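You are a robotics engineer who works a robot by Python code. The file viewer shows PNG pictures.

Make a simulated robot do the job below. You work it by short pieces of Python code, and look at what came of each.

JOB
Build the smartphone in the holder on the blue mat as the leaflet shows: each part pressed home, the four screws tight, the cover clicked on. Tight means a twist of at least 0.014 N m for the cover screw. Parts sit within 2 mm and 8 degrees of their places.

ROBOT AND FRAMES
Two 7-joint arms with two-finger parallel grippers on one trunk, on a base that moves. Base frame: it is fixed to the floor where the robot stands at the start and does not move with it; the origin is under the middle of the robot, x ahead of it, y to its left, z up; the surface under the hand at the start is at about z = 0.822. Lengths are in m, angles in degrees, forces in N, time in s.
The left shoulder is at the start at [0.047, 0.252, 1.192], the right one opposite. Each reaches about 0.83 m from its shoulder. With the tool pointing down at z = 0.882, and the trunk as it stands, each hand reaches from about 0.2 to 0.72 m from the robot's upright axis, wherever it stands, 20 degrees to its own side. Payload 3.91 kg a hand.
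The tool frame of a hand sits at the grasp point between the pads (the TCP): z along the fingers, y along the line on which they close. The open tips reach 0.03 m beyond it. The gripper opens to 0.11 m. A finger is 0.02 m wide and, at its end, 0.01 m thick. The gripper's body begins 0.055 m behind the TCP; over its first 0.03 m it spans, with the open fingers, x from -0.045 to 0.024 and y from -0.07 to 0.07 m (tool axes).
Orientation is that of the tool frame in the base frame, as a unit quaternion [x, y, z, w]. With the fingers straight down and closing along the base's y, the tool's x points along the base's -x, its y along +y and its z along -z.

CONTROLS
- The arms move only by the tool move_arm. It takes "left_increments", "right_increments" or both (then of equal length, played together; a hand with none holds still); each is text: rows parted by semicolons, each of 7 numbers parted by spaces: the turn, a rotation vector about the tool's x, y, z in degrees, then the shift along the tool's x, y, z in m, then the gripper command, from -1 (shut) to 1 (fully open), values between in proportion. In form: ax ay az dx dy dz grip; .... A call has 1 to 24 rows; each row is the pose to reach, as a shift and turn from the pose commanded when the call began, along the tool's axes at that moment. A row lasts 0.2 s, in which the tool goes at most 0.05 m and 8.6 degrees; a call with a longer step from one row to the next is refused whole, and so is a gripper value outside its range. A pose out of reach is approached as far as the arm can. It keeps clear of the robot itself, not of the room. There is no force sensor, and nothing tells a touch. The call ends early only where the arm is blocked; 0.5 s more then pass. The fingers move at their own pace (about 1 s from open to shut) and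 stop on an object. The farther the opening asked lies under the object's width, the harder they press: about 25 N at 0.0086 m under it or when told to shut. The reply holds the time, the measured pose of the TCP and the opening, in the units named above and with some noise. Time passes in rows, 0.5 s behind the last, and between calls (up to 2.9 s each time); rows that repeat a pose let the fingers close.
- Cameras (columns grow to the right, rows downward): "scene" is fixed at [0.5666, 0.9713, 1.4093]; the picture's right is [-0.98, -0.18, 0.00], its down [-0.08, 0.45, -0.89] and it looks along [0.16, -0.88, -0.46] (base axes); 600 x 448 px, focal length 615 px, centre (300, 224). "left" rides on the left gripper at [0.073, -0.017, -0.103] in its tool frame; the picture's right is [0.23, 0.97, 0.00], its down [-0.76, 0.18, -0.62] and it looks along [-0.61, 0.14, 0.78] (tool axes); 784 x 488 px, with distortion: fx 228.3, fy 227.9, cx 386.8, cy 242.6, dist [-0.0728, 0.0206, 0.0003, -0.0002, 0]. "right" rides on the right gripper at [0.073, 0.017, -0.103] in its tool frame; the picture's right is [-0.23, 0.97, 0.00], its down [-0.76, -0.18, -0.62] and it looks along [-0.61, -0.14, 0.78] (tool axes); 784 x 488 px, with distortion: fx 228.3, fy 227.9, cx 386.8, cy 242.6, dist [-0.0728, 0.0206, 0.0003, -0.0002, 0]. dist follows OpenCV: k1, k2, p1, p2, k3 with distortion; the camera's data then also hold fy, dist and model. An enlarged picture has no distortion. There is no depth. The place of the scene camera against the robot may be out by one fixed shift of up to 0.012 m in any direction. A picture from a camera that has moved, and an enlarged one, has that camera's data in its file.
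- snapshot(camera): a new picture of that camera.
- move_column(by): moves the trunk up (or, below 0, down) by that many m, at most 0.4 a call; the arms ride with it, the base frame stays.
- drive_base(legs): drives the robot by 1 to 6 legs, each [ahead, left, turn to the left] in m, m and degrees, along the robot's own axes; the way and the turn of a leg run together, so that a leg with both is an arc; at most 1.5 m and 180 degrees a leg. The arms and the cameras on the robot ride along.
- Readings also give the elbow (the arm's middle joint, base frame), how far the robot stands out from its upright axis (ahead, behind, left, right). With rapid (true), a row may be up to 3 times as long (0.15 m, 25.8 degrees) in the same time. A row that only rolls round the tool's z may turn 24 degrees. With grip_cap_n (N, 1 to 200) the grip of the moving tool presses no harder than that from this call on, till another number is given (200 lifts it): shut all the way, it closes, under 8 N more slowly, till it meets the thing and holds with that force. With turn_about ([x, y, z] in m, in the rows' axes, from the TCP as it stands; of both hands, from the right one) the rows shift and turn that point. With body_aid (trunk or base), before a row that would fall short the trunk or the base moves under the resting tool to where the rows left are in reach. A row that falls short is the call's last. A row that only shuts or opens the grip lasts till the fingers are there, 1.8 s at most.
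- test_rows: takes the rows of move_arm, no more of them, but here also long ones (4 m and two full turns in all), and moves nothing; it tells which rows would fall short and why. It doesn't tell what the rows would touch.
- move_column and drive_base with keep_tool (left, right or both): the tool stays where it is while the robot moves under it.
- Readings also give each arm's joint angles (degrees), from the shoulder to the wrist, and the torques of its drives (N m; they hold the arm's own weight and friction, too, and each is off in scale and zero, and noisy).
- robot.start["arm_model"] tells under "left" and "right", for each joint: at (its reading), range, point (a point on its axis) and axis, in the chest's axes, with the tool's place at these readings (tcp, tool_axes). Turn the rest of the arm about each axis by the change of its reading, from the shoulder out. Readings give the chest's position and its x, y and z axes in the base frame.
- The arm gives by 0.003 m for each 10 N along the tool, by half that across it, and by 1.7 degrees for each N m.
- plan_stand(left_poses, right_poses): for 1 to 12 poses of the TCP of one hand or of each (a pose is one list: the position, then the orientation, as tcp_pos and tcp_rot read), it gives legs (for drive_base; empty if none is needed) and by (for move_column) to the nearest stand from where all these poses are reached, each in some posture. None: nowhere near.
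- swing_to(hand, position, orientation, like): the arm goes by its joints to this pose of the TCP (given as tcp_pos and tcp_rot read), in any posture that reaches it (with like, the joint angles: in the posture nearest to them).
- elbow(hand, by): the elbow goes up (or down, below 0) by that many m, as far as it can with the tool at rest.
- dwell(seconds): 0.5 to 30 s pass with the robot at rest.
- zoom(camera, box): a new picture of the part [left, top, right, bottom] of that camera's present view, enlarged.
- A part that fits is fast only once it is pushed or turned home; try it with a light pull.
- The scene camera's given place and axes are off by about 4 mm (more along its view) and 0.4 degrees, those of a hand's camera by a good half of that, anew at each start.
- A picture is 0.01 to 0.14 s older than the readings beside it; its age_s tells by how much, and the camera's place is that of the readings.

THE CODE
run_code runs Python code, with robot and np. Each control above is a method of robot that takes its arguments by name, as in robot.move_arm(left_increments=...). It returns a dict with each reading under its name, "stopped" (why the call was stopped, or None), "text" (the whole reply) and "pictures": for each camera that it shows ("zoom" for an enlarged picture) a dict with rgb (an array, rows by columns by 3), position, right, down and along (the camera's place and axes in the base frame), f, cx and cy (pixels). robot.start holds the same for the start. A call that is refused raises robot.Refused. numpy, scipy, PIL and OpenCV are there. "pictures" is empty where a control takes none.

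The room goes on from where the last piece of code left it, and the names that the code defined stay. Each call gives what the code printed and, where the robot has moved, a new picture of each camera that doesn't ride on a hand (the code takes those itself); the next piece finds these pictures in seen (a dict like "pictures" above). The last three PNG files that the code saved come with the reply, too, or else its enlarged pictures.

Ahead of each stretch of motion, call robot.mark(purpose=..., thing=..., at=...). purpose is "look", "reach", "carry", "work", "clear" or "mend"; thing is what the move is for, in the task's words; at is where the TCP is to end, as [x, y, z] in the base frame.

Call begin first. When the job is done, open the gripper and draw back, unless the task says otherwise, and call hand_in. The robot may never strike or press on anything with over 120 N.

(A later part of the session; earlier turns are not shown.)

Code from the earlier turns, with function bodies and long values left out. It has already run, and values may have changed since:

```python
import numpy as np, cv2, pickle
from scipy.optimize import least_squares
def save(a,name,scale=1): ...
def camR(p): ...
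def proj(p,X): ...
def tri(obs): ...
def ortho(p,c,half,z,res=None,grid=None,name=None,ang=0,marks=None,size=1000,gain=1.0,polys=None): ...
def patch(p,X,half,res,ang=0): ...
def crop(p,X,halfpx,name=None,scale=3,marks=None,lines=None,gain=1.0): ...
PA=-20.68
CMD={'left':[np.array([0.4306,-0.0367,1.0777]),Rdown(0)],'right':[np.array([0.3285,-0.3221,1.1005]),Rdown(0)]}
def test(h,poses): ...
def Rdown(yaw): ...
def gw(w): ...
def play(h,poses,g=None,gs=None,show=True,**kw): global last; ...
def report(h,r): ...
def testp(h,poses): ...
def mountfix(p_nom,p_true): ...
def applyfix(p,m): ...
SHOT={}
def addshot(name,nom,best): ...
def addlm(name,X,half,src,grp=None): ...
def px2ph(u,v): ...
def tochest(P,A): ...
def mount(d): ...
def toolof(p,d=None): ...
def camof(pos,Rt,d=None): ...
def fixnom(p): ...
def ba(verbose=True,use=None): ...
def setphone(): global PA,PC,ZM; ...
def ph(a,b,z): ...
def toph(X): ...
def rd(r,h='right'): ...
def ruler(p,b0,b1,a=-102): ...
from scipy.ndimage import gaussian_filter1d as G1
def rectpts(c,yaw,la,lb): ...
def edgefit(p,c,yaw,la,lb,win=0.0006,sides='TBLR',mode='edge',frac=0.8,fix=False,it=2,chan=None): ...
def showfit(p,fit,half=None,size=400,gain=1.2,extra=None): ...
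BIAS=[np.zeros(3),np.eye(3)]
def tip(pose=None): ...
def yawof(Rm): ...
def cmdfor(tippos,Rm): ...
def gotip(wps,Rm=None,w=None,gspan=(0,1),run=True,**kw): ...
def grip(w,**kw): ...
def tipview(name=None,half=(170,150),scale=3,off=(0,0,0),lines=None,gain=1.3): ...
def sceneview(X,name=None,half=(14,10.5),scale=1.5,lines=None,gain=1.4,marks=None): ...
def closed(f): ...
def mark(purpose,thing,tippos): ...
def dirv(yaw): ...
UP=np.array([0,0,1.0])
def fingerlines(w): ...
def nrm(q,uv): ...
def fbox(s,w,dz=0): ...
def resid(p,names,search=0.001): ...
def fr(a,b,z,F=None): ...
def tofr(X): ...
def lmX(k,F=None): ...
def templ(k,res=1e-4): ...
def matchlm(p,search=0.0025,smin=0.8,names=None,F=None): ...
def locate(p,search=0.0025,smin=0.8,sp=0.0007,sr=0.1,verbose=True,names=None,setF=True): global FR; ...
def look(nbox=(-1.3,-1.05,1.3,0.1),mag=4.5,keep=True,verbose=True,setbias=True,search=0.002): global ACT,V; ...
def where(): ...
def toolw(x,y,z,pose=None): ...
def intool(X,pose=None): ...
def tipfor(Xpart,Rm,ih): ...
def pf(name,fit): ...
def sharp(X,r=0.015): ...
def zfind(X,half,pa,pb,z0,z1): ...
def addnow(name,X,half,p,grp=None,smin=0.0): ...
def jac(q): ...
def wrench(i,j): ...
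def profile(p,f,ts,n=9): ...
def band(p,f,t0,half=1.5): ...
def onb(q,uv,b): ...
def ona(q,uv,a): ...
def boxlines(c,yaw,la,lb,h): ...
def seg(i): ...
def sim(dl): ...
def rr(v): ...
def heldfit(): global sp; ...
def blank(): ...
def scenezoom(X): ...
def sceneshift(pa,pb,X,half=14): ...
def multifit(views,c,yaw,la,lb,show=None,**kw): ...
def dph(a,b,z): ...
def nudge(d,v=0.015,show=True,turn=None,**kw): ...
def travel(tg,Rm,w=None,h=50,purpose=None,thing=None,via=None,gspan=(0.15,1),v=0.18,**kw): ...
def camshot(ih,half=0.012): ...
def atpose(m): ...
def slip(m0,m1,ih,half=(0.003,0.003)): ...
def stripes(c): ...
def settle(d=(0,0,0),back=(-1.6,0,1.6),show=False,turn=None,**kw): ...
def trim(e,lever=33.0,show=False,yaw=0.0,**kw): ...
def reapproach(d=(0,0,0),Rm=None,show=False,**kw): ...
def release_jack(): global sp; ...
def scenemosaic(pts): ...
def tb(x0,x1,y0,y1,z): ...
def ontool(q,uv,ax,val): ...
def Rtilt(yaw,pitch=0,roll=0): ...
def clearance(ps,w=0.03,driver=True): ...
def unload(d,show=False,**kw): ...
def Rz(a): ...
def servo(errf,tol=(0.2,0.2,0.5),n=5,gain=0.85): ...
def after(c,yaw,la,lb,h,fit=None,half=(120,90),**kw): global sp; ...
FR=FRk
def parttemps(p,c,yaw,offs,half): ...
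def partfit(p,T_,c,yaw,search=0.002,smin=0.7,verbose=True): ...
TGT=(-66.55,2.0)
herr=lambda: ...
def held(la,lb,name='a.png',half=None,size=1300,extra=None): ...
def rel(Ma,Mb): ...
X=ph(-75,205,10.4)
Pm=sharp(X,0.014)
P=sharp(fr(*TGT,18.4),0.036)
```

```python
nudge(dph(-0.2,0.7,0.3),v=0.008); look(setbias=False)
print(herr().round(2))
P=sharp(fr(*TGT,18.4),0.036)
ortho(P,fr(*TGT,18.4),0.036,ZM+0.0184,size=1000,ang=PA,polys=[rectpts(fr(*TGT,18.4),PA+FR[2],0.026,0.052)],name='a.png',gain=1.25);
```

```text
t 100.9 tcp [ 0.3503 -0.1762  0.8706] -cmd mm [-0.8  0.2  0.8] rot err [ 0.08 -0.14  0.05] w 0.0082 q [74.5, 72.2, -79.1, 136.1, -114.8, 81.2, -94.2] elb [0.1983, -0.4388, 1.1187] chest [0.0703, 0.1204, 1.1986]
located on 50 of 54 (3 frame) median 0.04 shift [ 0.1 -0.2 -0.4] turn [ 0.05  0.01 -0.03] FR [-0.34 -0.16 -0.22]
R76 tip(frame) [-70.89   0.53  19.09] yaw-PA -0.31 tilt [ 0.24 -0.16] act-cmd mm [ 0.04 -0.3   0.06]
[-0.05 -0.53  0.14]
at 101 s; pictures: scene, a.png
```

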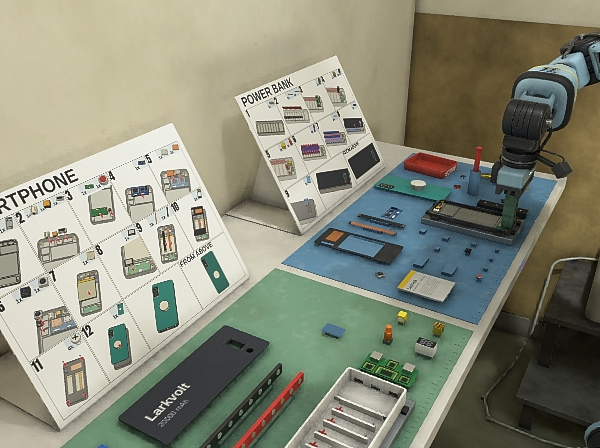

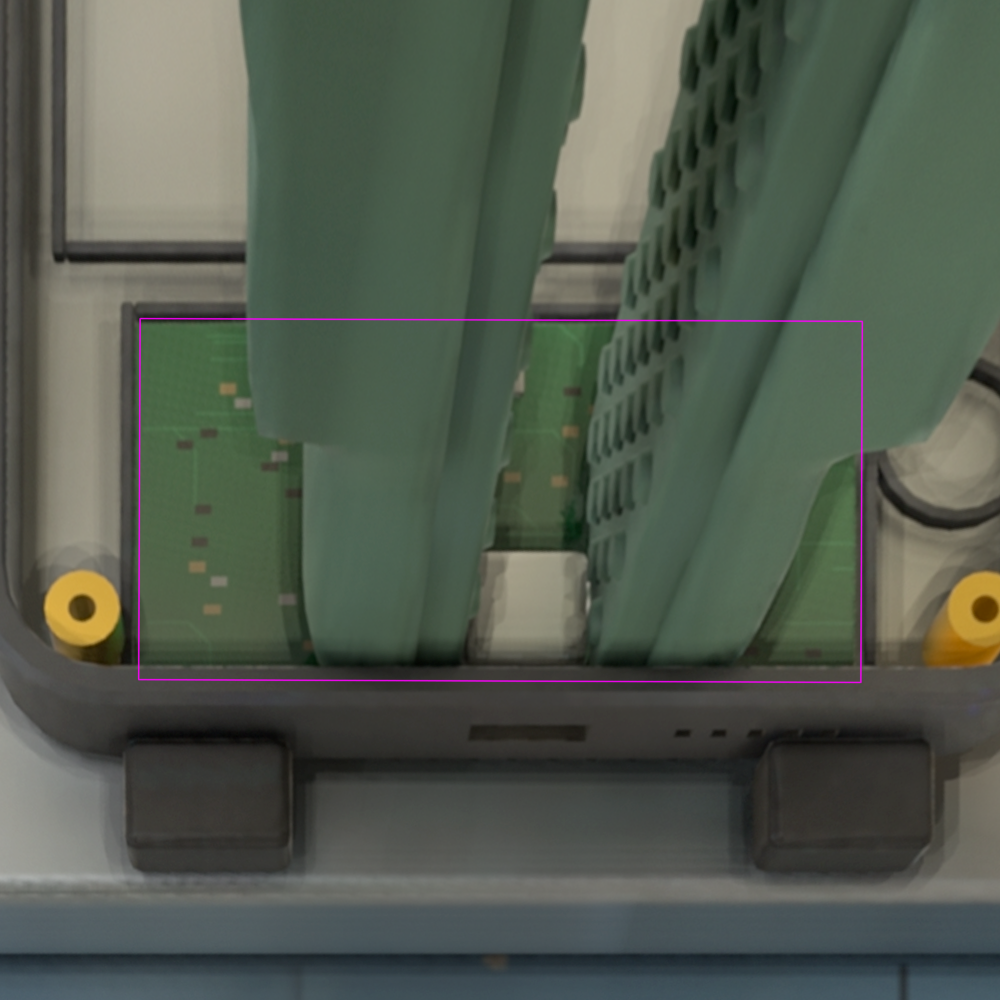

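```python
def discfit(p,c,r,win=0.0008,chan=None,mode='edge',arc=(0,360),fixr=False):
    img=p['rgb'].astype(np.float32)
    if chan is not None: img=(img@np.array(chan,np.float32))[...,None].repeat(3,2)
    x=np.array([c[0],c[1],r])
    for _ in range(3):
        pts=[]
        for th in np.radians(np.arange(arc[0],arc[1],7.5)+PA):
            ds=np.arange(-win-4e-4,win+4e-4,2e-5); ths=th+np.radians(np.linspace(-3,3,5))
            Pp=x[:2]+(x[2]+ds[None,:,None])*np.stack([np.cos(ths),np.sin(ths)],-1)[:,None,:]
            uv=proj(p,np.concatenate([Pp,np.full(Pp.shape[:2]+(1,),c[2])],-1)).astype(np.float32)
            g=cv2.remap(img,uv[...,0],uv[...,1],cv2.INTER_LINEAR).mean(0)
            sc=np.linalg.norm(G1(g,4,axis=0,order=1),axis=1) if mode=='edge' else -G1(g.mean(1),16)
            sc[:20]=-1e9; sc[-20:]=-1e9; i=sc.argmax()
            if 20<i<len(ds)-21: pts.append(x[:2]+(x[2]+ds[i])*np.array([np.cos(th),np.sin(th)]))
        pts=np.array(pts)
        f=lambda y: np.r_[(np.linalg.norm(pts-y[:2],axis=1)-y[2])/5e-5,(y[2]-r)/(1e-6 if fixr else 2e-3)]
        x=least_squares(f,x,loss='soft_l1',x_scale=1e-4).x
    return np.array([x[0],x[1],c[2]]),x[2],np.median(np.abs(f(x)))*0.05
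def circ(c,r): return np.array([c+r*dirv(t) for t in range(0,361,10)])
def visible(X,names=None,m=0.008):
    out=[]
    for n in (names or SHOT):
        p=SHOT[n]['p']
        if ((X-p['position'])@camR(p))[2]>0.03:
            I,ok=patch(p,X,m,5e-4)
            if ok and (I.max(2)==0).mean()<0.01: out.append(n)
    return out
X=ph(-75,205,10.4); print(visible(X))
Pm=sharp(X,0.02)
vs=[SHOT[n]['p'] for n in visible(X)][:6]+[Pm]
ims=[]; ob=[]
for p in vs:
    try:
        f=discfit(p,X,0.0038,win=0.0012,chan=[1,-0.5,-0.5]); print(toph(f[0]).round(2),round(f[1]*2e3,2),round(f[2],3)); ob.append((p,proj(p,f[0])))
        ims.append(ortho(p,X,0.009,X[2],size=300,ang=PA,polys=[circ(f[0],f[1])]))
    except Exception as e: print(e)
c,e=tri(ob); print(toph(c),np.array(e)*1e3)
save(np.hstack(ims),'a.png')
ims=[]
for n in ['R59','R66','R2','R1']:
    p=SHOT[n]['p']; F=p.get('FR',np.zeros(3))
    ims.append(ortho(p,fr(-64,-28,18.9,F),0.016,ZM+0.0189,size=450,ang=PA,polys=[circ(fr(-62,-30.6,18.9,F),0.0053)],gain=1.3))
save(np.hstack(ims),'b.png')
```

```text
['S0', 'R0', 'L0', 'R1', 'R2', 'R3', 'R4', 'R5', 'R30', 'R31']
[-74.83 204.48  10.4 ] 7.16 0.085
[-74.93 205.37  10.4 ] 6.92 0.019
[-74.92 205.22  10.4 ] 6.97 0.027
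[-74.86 205.3   10.4 ] 6.86 0.022
[-74.93 205.11  10.4 ] 6.86 0.019
[-74.85 205.16  10.4 ] 6.95 0.019
[-74.79 205.51  10.4 ] 7.04 0.02
[-74.9466 205.0794  10.7417] [0.0239 0.0359 0.0503 0.0453 0.029  0.021  0.0195]
at 101 s; pictures: b.png
```

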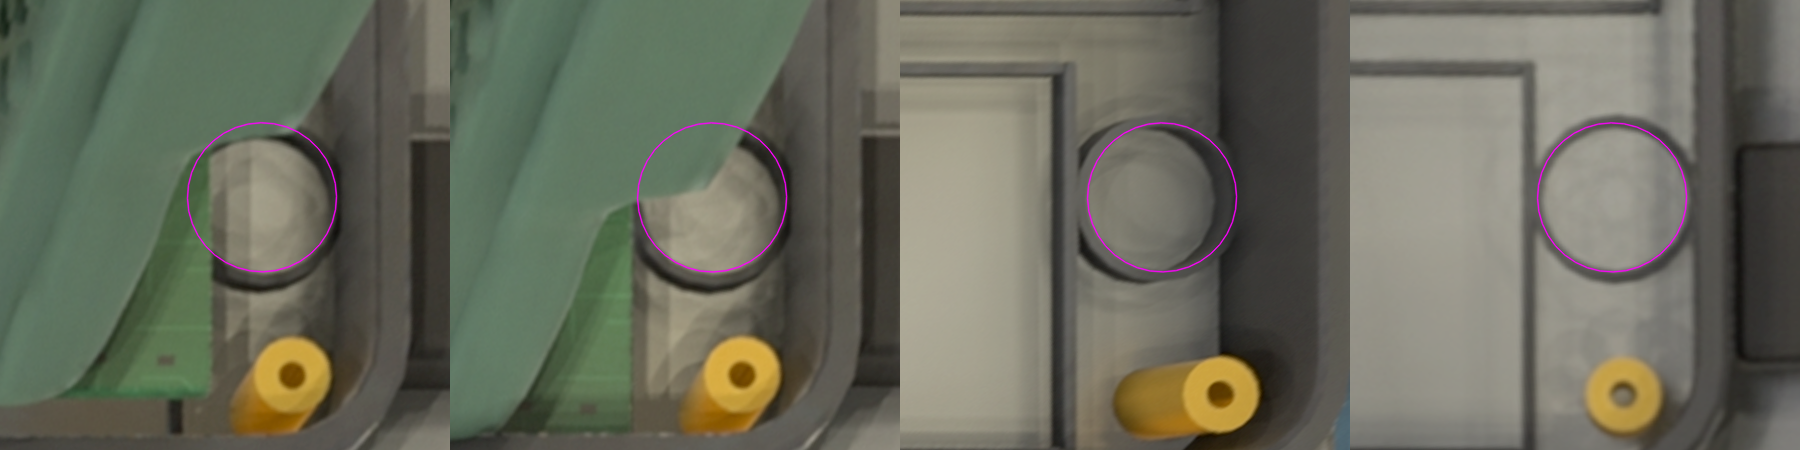

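```python
MOT=c.copy()
mark('work','green sub-board',tip())
nudge(dph(0.1,-1.0,-5),v=0.015,grip_cap_n=12,show=False)
mark('clear','green sub-board',tip()+UP*0.01)
p,Rc=CMD['right']
play('right',[(p+UP*0.002,Rc),(p+UP*0.004,Rc),(p+UP*0.0048,Rc)],gs=[gw(0.015)]*3)
look()
P=sharp(fr(*TGT,18.4),0.036)
ortho(P,fr(*TGT,18.4),0.036,ZM+0.0184,size=1000,ang=PA,polys=[rectpts(fr(*TGT,18.4),PA+FR[2],0.026,0.052)],name='a.png',gain=1.25)
BIAS[0]=np.array([0.0005,0.0007,-0.0001])
Rm=Rdown(PA)
tg=ph(*toph(MOT)[:2],15)
mark('reach','motor',ph(*toph(MOT)[:2],9.6))
travel(tg,Rm,w=0.019,h=42,gspan=(0.3,1))
look()
P=sharp(MOT,0.015); f=discfit(P,MOT,0.0035,chan=[1,-0.5,-0.5]); print(toph(f[0]).round(2),f[1:],'in tool',intool(f[0]).round(2))
crop(P,MOT,(170,130),'b.png',scale=4,lines=[circ(MOT,0.005),circ(MOT-UP*0.0037,0.005)],gain=1.2);
```

```text
t 102.6 tcp [ 0.3519 -0.1746  0.8723] -cmd mm [1.1 2.8 2.7] rot err [ 0.19 -0.16  0.16] w 0.0147 q [74.5, 72.0, -79.0, 136.1, -114.8, 81.1, -94.2] elb [0.1979, -0.4412, 1.1194] chest [0.0712, 0.1207, 1.1981]
located on 50 of 55 (2 frame) median 0.04 shift [-0.4  0.3 -1. ] turn [-0.05  0.04 -0.09] FR [-0.37 -0.34 -0.01]
R77 tip(frame) [-70.88   2.72  19.12] yaw-PA -0.23 tilt [ 0.41 -0.18] act-cmd mm [0.88 2.24 0.28]
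t 105.0 tcp [0.42   0.016  0.8669] -cmd mm [0.5 0.8 1. ] rot err [-0.33 -0.29 -0.29] w 0.0192 q [81.5, 32.1, -81.9, 116.8, -115.7, 94.2, -76.9] elb [0.3513, -0.2857, 1.048] chest [0.0711, 0.1207, 1.1982]
located on 36 of 39 (0 frame) median 0.02 shift [-0.1 -0.1  0. ] turn [ 0.03  0.04 -0.04] FR [-0.37 -0.34 -0.01]
R78 tip(frame) [-74.97 205.93  14.71] yaw-PA -0.32 tilt [-0.35 -0.05] act-cmd mm [ 0.34  1.51 -0.39]
[-74.92 205.12  10.74] (np.float64(0.0034532375317950495), np.float64(0.01953708082229246)) in tool [-0.35 -0.47 33.97]
at 105 s; pictures: scene, a.png, b.png
```

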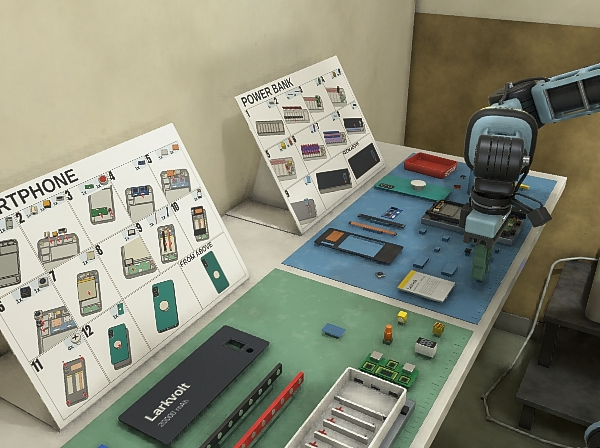

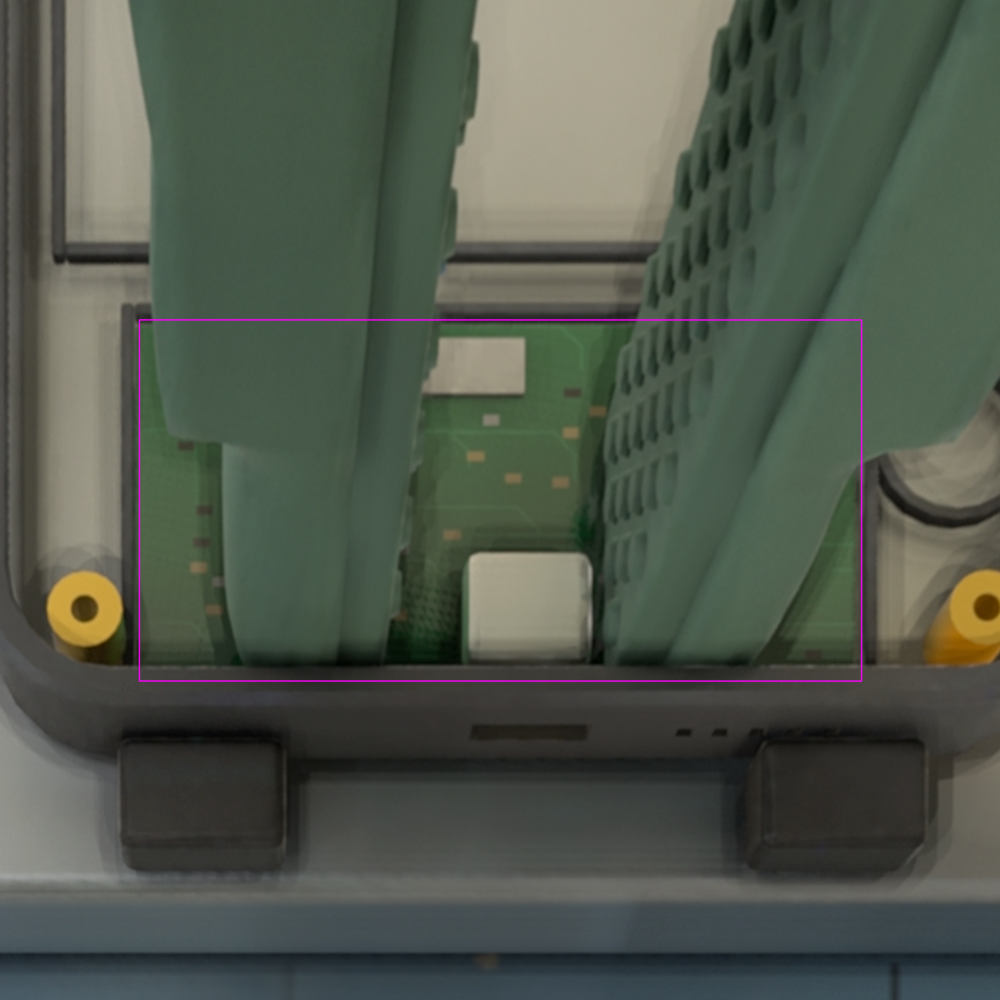

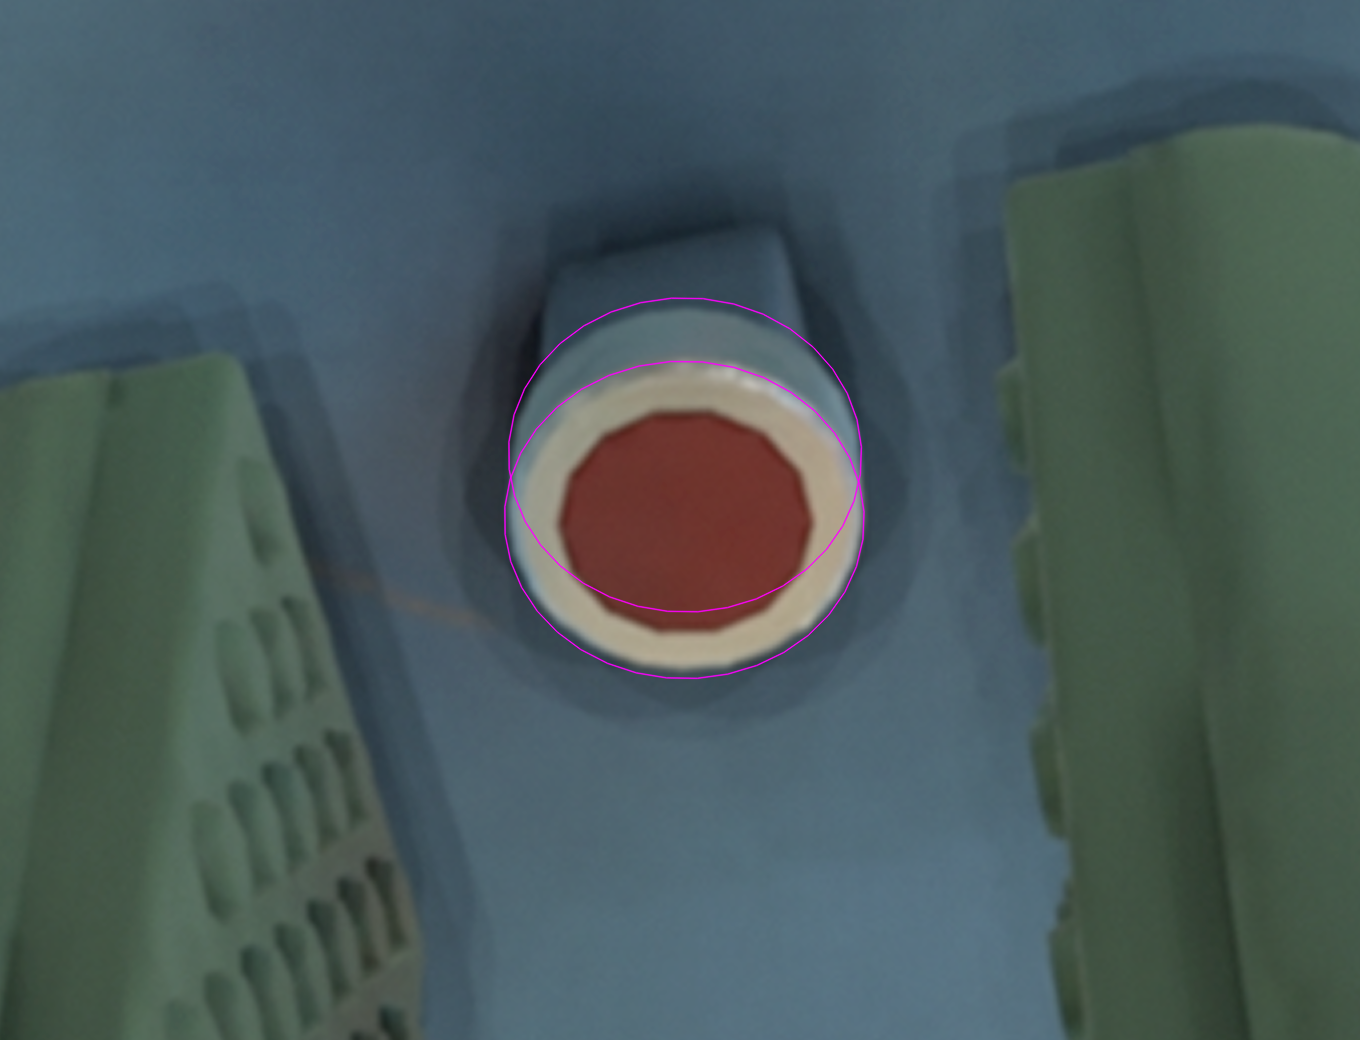

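```python
gotip([ph(*toph(MOT)[:2],9.3)],Rm,v=0.03,acc=0.08); look()
if abs(toph(tip())[2]-9.2)>0.45: nudge(UP*(9.25-toph(tip())[2])/1000); look()
grip(None,grip_cap_n=6); look()
P=sharp(MOT,0.015); f=discfit(P,MOT,0.0035,chan=[1,-0.5,-0.5],arc=(100,330),fixr=True,win=0.001); print(toph(f[0]).round(2),f[1:],'in tool',intool(f[0]).round(2))
crop(P,MOT,(170,130),'b.png',scale=4,lines=[circ(f[0],0.0035)],gain=1.2)
# the ring
for n in ['R0','R1','R2','L0','R59','R66','R77']:
    p=SHOT[n]['p']; F=p.get('FR',np.zeros(3))
    for z in (18.9,18.15):
        try:
            g=discfit(p,fr(-62,-30.6,z,F),0.0057,mode='line',win=0.0007); FRk=FR.copy(); FR[:]=F; print(n,z,tofr(g[0]).round(2),round(g[1]*1e3,2),round(g[2],3)); FR[:]=FRk
        except Exception as e: print(n,e)
```

```text
t 105.8 tcp [0.4196 0.0142 0.8616] -cmd mm [-0.1 -0.2  1.1] rot err [ 0.06 -0.13  0.08] w 0.0192 q [81.0, 32.7, -82.1, 116.6, -116.1, 93.1, -78.0] elb [0.3483, -0.2837, 1.0472] chest [0.071, 0.1206, 1.1982]
located on 37 of 39 (0 frame) median 0.06 shift [-0.4  0.5  0.6] turn [ 0.04 -0.09 -0.  ] FR [-0.37 -0.34 -0.01]
R79 tip(frame) [-74.23 204.49   9.57] yaw-PA 0.22 tilt [ 0.13 -0.05] act-cmd mm [ 0.37  0.45 -0.12]
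t 107.0 tcp [0.4196 0.0143 0.8621] -cmd mm [-0.1 -0.1  1.6] rot err [ 0.06 -0.13  0.08] w 0.0084 q [81.0, 32.7, -82.0, 116.7, -116.1, 93.1, -78.0] elb [0.3483, -0.2837, 1.0472] chest [0.071, 0.1206, 1.1982]
located on 38 of 39 (0 frame) median 0.03 shift [ 0.3 -0.9 -0.7] turn [ 0.09  0.03 -0.01] FR [-0.37 -0.34 -0.01]
R80 tip(frame) [-74.28 204.6   10.18] yaw-PA 0.24 tilt [ 0.19 -0.08] act-cmd mm [0.34 0.55 0.49]
[-75.32 204.19  10.74] (np.float64(0.0034998203200672724), np.float64(0.022982564192673867)) in tool [ 0.71 -0.1  29.43]
R0 18.9 [-62.14 -31.43  18.9 ] 5.54 0.027
R0 18.15 [-62.04 -31.18  18.15] 5.55 0.027
R1 18.9 [-62.19 -30.93  18.9 ] 5.55 0.043
R1 18.15 [-62.07 -30.93  18.15] 5.56 0.05
R2 18.9 [-62.09 -30.13  18.9 ] 5.95 0.144
R2 18.15 [-62.1  -30.04  18.15] 5.52 0.06
L0 18.9 [-62.25 -30.23  18.9 ] 5.57 0.041
L0 18.15 [-62.14 -30.55  18.15] 5.58 0.043
R59 18.9 [-62.83 -30.61  18.9 ] 5.49 0.063
R59 18.15 [-62.39 -30.87  18.15] 5.52 0.059
R66 18.9 [-62.71 -30.43  18.9 ] 5.67 0.054
R66 18.15 [-62.24 -30.69  18.15] 5.72 0.057
R77 18.9 [-62.51 -30.32  18.9 ] 5.8 0.055
R77 18.15 [-62.06 -30.61  18.15] 5.83 0.05
at 107 s; pictures: scene, b.png
```

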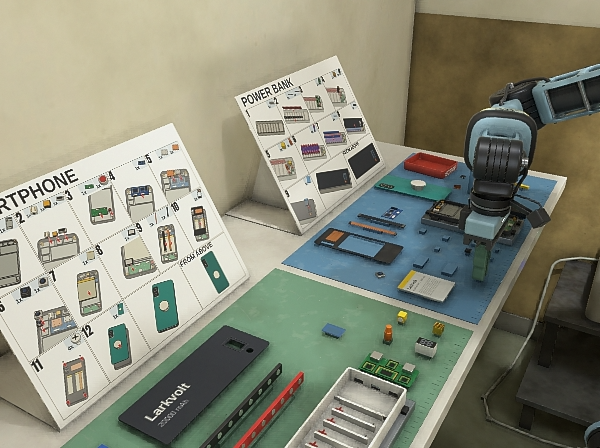

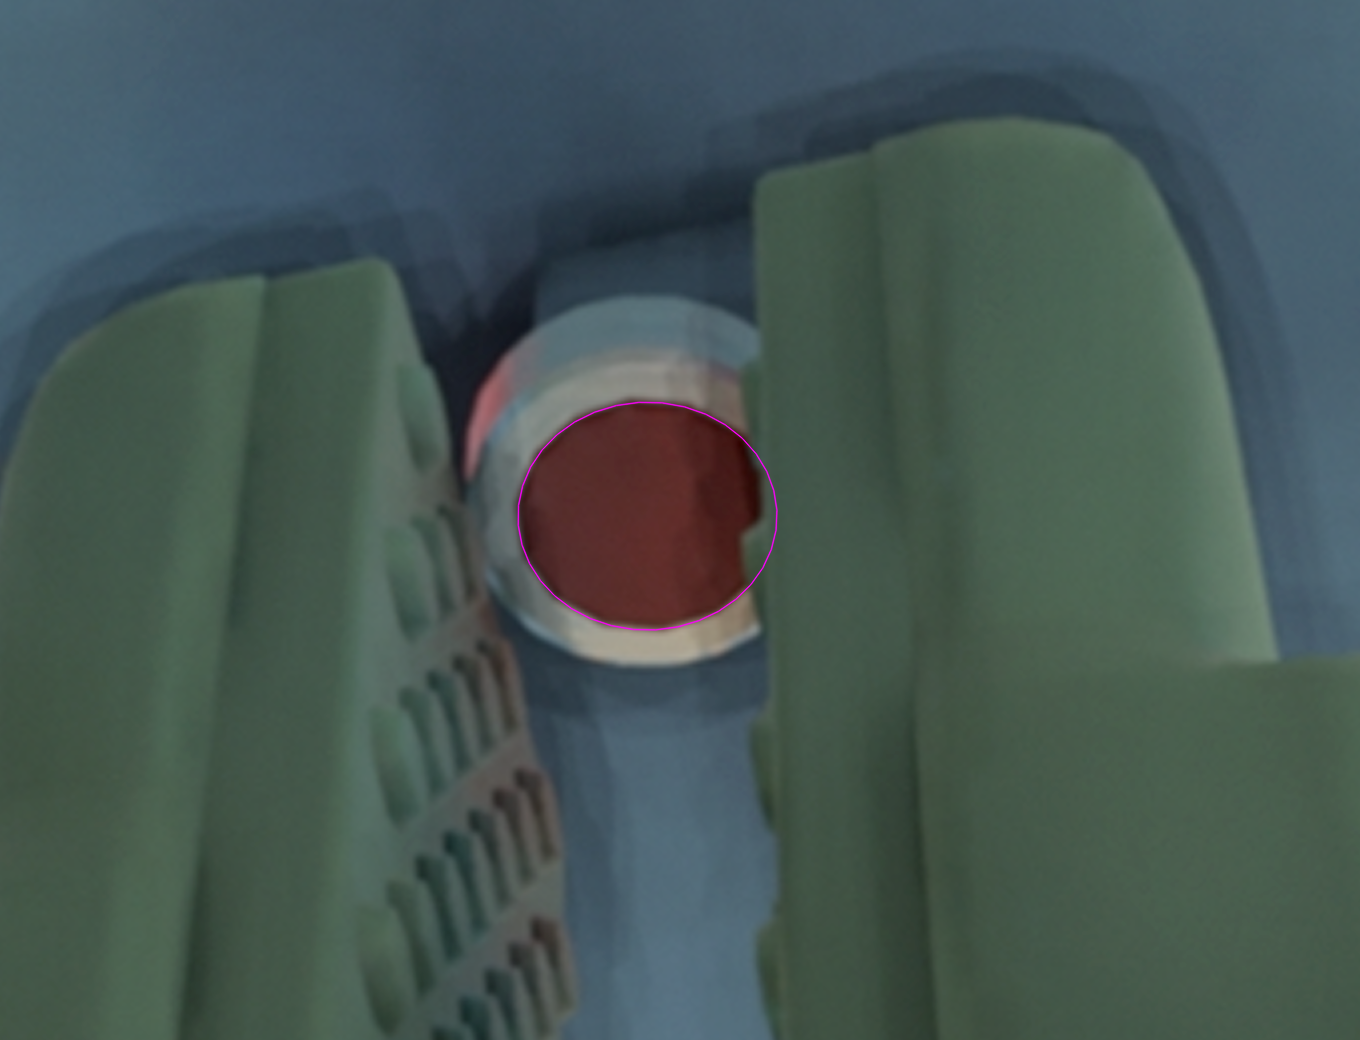

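```python
mark('mend','motor',ph(*toph(MOT)[:2],8.5))
p,Rc=CMD['right']
play('right',[(p+UP*0.0005,Rc),(p+UP*0.0005,Rc)],gs=[gw(0.0145)]*2,show=False)
nudge(dph(-0.3,0.2,-1.7),show=False); look()
P=sharp(MOT,0.015); f=discfit(P,MOT,0.0035,chan=[1,-0.5,-0.5],win=0.0012); print(toph(f[0]).round(2),f[1:],'in tool',intool(f[0]).round(2))
if toph(tip())[2]<8.85:
    grip(None,grip_cap_n=6); look()
    P=sharp(MOT,0.015); f=discfit(P,f[0],0.0035,chan=[1,-0.5,-0.5],arc=(130,400),fixr=True,win=0.001); print(toph(f[0]).round(2),f[1:],'in tool',intool(f[0]).round(2))
crop(P,MOT,(170,130),'b.png',scale=3,lines=[circ(f[0],0.0035)],gain=1.2);
```

```text
located on 40 of 41 (0 frame) median 0.03 shift [-0.5 -0.4 -1.2] turn [ 0.05 -0.08 -0.01] FR [-0.37 -0.34 -0.01]
R81 tip(frame) [-74.31 204.52   8.18] yaw-PA 0.24 tilt [ 0.2  -0.01] act-cmd mm [ 0.54  0.18 -0.31]
[-74.9  204.77  10.74] (np.float64(0.004184651253207045), np.float64(0.1946344494676887)) in tool [ 0.27  0.58 27.44]
t 109.2 tcp [0.4201 0.0148 0.8606] -cmd mm [0.6 0.1 1.3] rot err [ 0.06 -0.13  0.08] w 0.009 q [80.8, 32.7, -82.2, 116.5, -116.3, 92.9, -78.1] elb [0.3471, -0.288, 1.0475] chest [0.071, 0.1206, 1.1982]
located on 39 of 41 (0 frame) median 0.03 shift [-0.5 -0.4 -1.2] turn [ 0.06 -0.04 -0.01] FR [-0.37 -0.34 -0.01]
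R82 tip(frame) [-74.32 204.54   8.04] yaw-PA 0.25 tilt [0.21 0.03] act-cmd mm [ 0.55  0.19 -0.45]
[-75.3  204.18  10.74] (np.float64(0.003500012473585178), np.float64(0.022830643523313356)) in tool [ 0.66 -0.03 27.3 ]
at 109 s; pictures: scene, b.png
```

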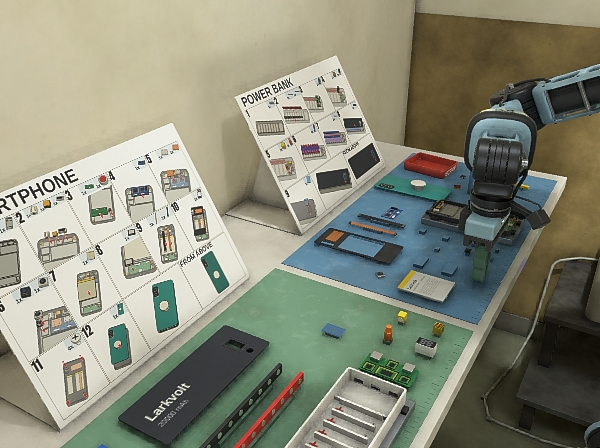

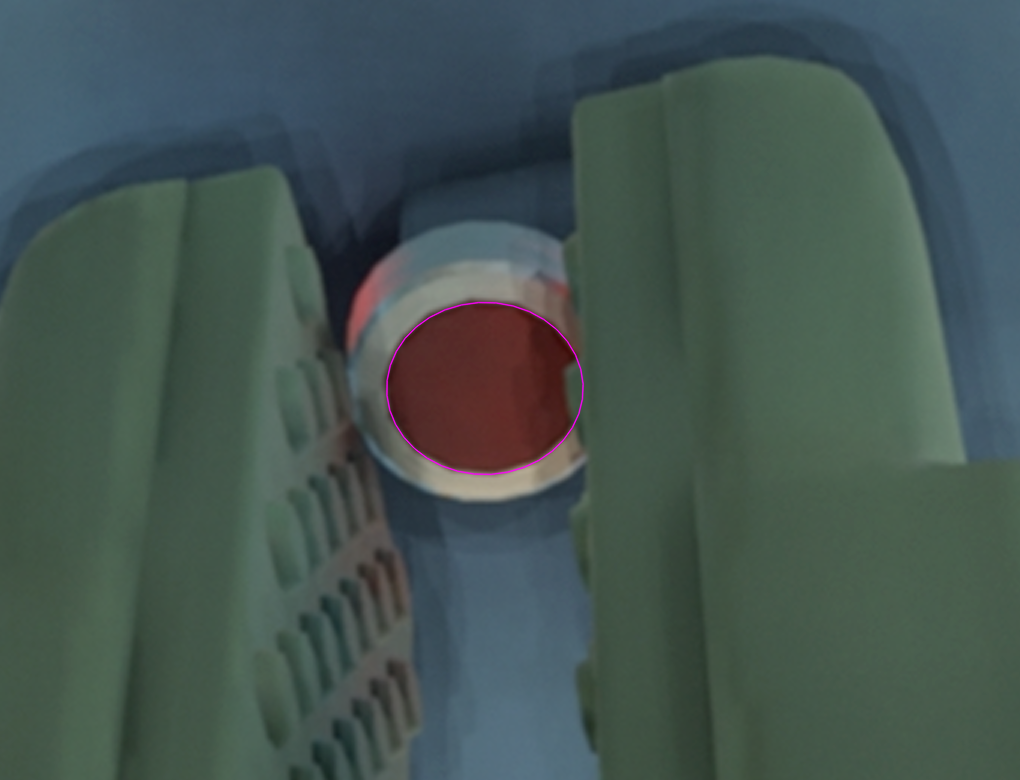

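```python
IH=intool(f[0]); TGT=(-62.05,-30.85); ZT=27.3; M0=camshot(IH)
BIAS[0]=np.array([0.0006,0.0007,-0.0002])
Rm=Rdown(PA)
mark('carry','motor',tipfor(fr(*TGT,ZT),Rm,IH))
travel(tipfor(fr(TGT[0],TGT[1]+0.6,ZT+1.2),Rm,IH),Rm,h=42); look()
M1=camshot(IH); print(slip(M0,M1,IH+[0,-1.5,0]),herr().round(2))
c=toolw(*IH); P=sharp(c,0.02)
crop(P,c,(190,150),'b.png',scale=3.5,lines=[circ(c,0.0035),circ(fr(*TGT,18.0),0.0055)],gain=1.3);
```

```text
t 111.9 tcp [ 0.3472 -0.2092  0.8768] -cmd mm [-1.2  0.6  0. ] rot err [-0.16  0.09 -0.15] w 0.0089 q [73.8, 78.1, -77.5, 135.6, -112.2, 79.1, -100.2] elb [0.1708, -0.4515, 1.1374] chest [0.071, 0.1206, 1.1982]
located on 50 of 56 (2 frame) median 0.04 shift [-0.8  0.8 -0.4] turn [ 0.01 -0.   -0.  ] FR [-0.35 -0.25 -0.05]
R83 tip(frame) [-62.29 -30.48  25.73] yaw-PA -0.13 tilt [-0.09  0.27] act-cmd mm [-0.15  0.94 -0.28]
(array([0.0162, 0.0244]), 0.9) [ 0.89 -0.35 -1.12]
at 112 s; pictures: scene, b.png
```

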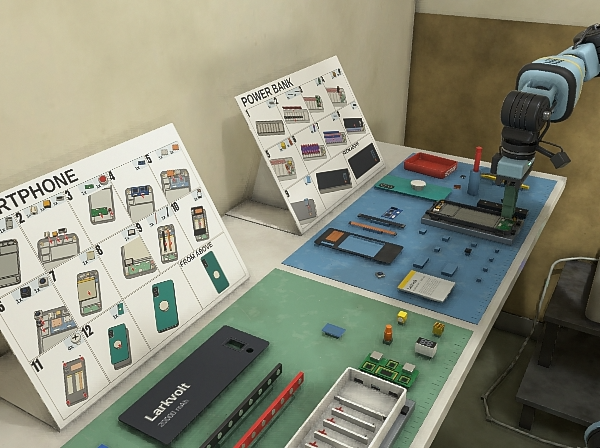

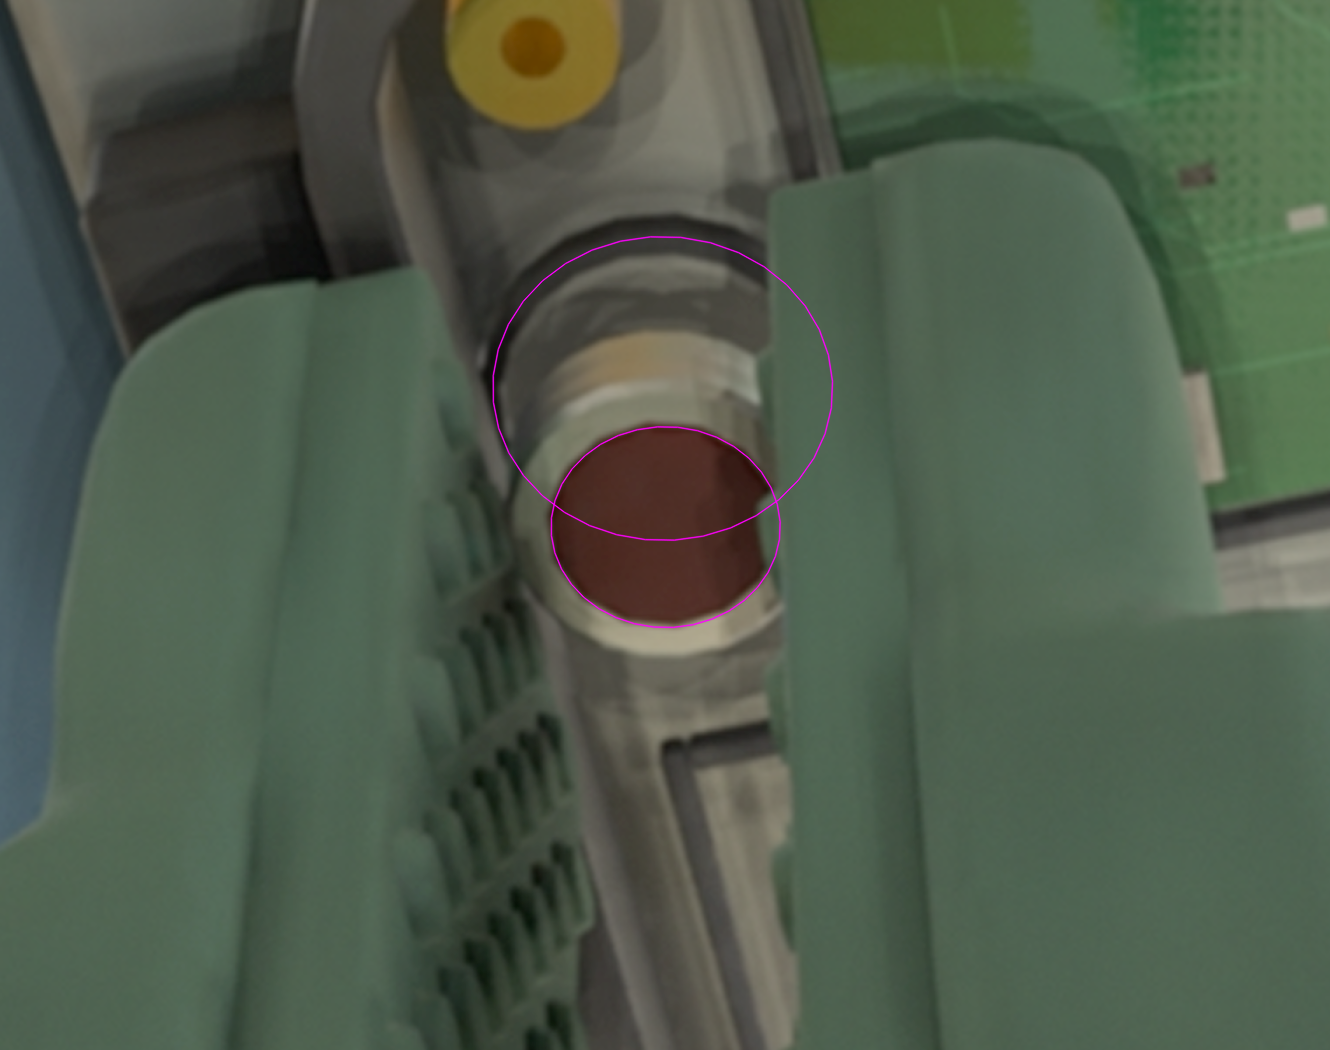

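```python
ok=servo(herr,tol=(0.17,0.2,0.4),n=4); print(ok)
c=toolw(*IH); P=sharp(c,0.02)
crop(P,c,(190,150),'b.png',scale=2.5,lines=[circ(c,0.0035),circ(fr(*TGT,18.0),0.0055)],gain=1.3);
```

```text
err [ 0.89 -0.35 -1.12] bias [-0.15  0.94 -0.28] FR [-0.35 -0.25 -0.05]
  err [ 0.43 -0.52 -0.73] bias [-0.29  1.53  0.28] FR [-0.37 -0.25 -0.06]
  err [ 0.37 -0.49 -0.71] bias [-0.42  1.78  0.89] FR [-0.29 -0.44 -0.05]
  err [-0.51 -0.32 -0.7 ] bias [0.16 1.79 1.47] FR [-0.29 -0.56 -0.12]
  err [-0.59 -0.32 -0.62] bias [0.71 1.83 1.99] FR [-0.27 -0.66 -0.19]
False
at 114 s; pictures: scene, b.png
```

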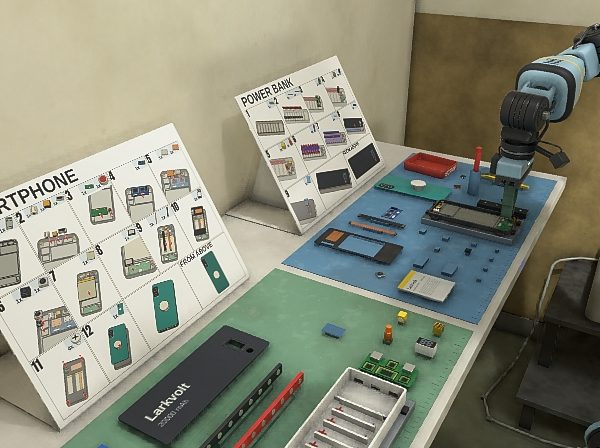

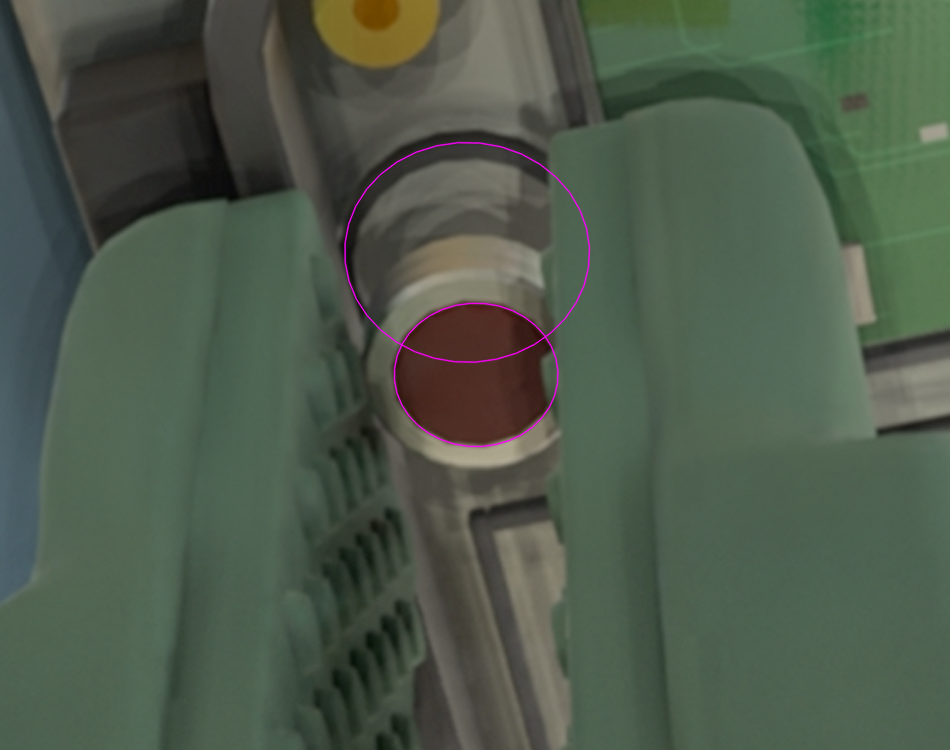

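```python
M2=camshot(IH); print(slip(M0,M2,IH+[0,-1.5,0])); where()
cb=toolw(IH[0],IH[1],31.04); print(tofr(cb))
ims=[ortho(P,fr(-62,-33,24.2),0.014,ZM+0.0242,size=750,ang=PA,polys=[circ(cb,0.005),[fr(-76,-36.1,24.2),fr(-48,-36.1,24.2)]],gain=1.5,grid=0.002)]
p=SHOT['R1']['p']; Z=np.zeros(3)
ims.append(ortho(p,fr(-62,-33,24.2,Z),0.014,ZM+0.0242,size=750,ang=PA,polys=[circ(fr(*tofr(cb),Z),0.005),[fr(-76,-36.1,24.2,Z),fr(-48,-36.1,24.2,Z)]],gain=1.3))
save(np.hstack(ims),'a.png')
sceneview(tip(),'b.png',half=(16,10),scale=1.8);
```

```text
(array([0.0147, 0.025 ]), 0.9)
R87 tip(frame) [-60.81 -30.5   25.22] yaw-PA -0.12 tilt [-0.1   0.27] act-cmd mm [0.71 1.83 1.99]
[-61.4712 -30.5428  24.1809]
at 114 s; pictures: a.png, b.png
```

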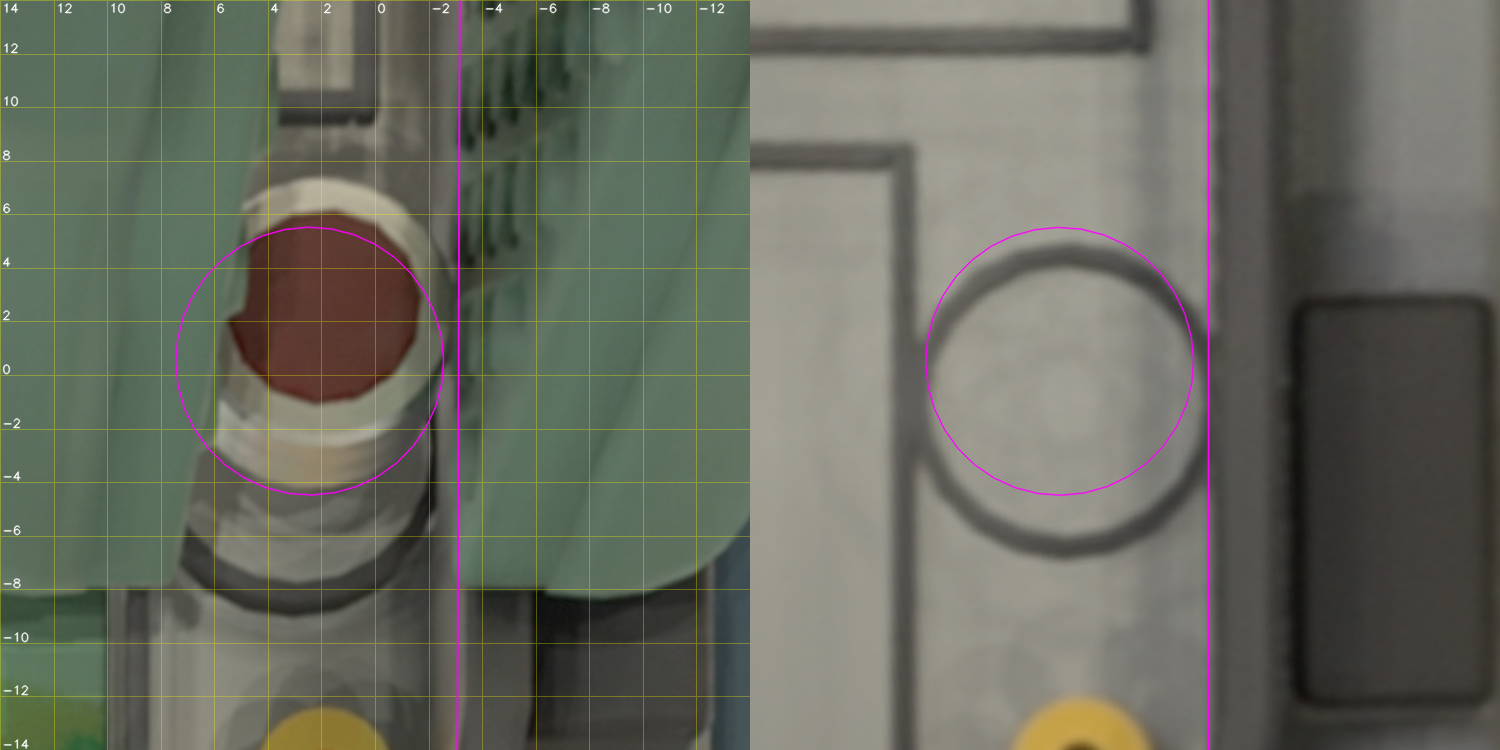

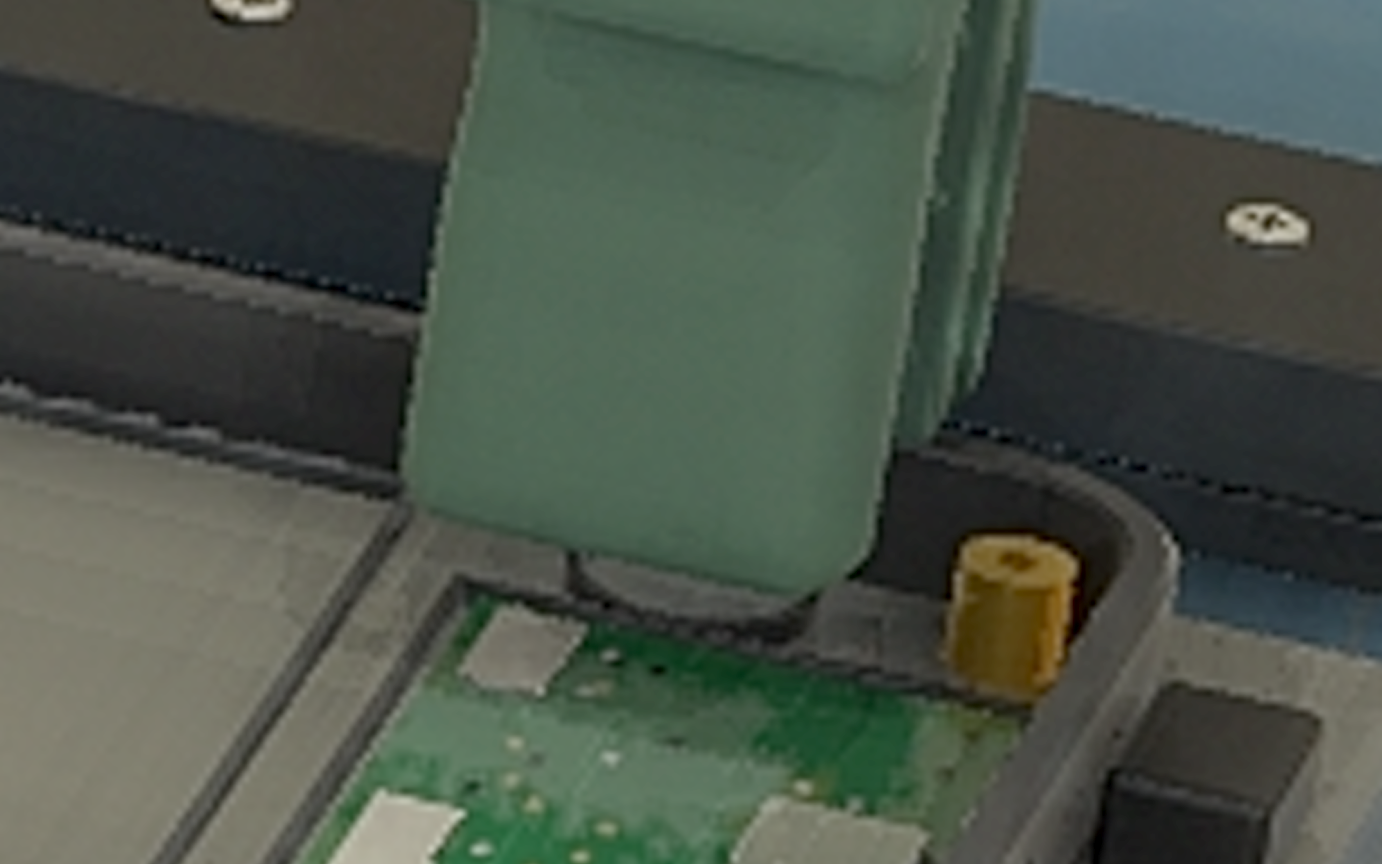

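```python
nudge(dph(0,0.3,2.5),show=False); look(); ZT=28.3
ok=servo(herr,tol=(0.2,0.22,0.45),n=3); print(ok); blank()
```

```text
located on 50 of 56 (2 frame) median 0.05 shift [ 0.7  1.  -0.5] turn [ 0.1  -0.03  0.02] FR [-0.29 -0.72 -0.25]
R88 tip(frame) [-61.45 -31.21  25.39] yaw-PA -0.14 tilt [-0.13  0.27] act-cmd mm [-0.29  1.15 -0.34]
  err [0.05 0.39 0.21] bias [-0.29  1.15 -0.34] FR [-0.29 -0.72 -0.25]
  err [0.01 0.38 0.21] bias [-0.43  0.82 -0.34] FR [-0.3  -0.84 -0.33]
  err [-0.04  0.43  0.2 ] bias [-0.56  0.51 -0.33] FR [-0.34 -0.86 -0.37]
  err [-0.25 -0.47  0.26] bias [-0.21  0.97 -0.39] FR [-0.35 -0.91 -0.41]
False
at 116 s; pictures: scene, none.png
```

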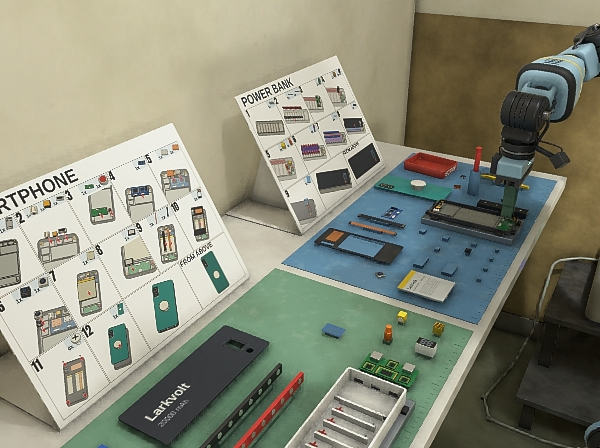

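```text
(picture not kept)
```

```python
nudge(dph(-0.15,-0.4,0.25),show=False); look(); e=herr(); print(e.round(2))
if abs(e[0])<0.3 and -0.5<e[1]<0.25:
    grip(0.0135); look()
c=fr(*TGT,21.1); P=sharp(c,0.02)
crop(P,c,(190,150),'b.png',scale=3,lines=[circ(c,0.0035),circ(fr(*TGT,18.0),0.0055)],gain=1.3);
```

```text
located on 50 of 55 (2 frame) median 0.04 shift [-0.5  0.2 -0.8] turn [-0.06 -0.05  0.04] FR [-0.36 -0.95 -0.45]
R92 tip(frame) [-61.11 -30.34  25.32] yaw-PA -0.17 tilt [-0.21  0.31] act-cmd mm [ 0.11  1.31 -0.66]
[-0.29 -0.49  0.28]
t 117.1 tcp [ 0.3492 -0.2112  0.8769] -cmd mm [ 0.2 -0.6  0.1] rot err [-0.16  0.09 -0.15] w 0.0139 q [73.8, 78.0, -77.3, 135.4, -112.2, 79.2, -100.3] elb [0.1712, -0.4502, 1.1378] chest [0.0711, 0.1206, 1.1982]
located on 49 of 55 (2 frame) median 0.05 shift [-0.5  0.2 -0.6] turn [-0.05 -0.04  0.04] FR [-0.37 -0.91 -0.45]
R93 tip(frame) [-61.01 -30.38  25.43] yaw-PA -0.16 tilt [-0.17  0.3 ] act-cmd mm [ 0.19  1.27 -0.56]
at 117 s; pictures: scene, b.png
```

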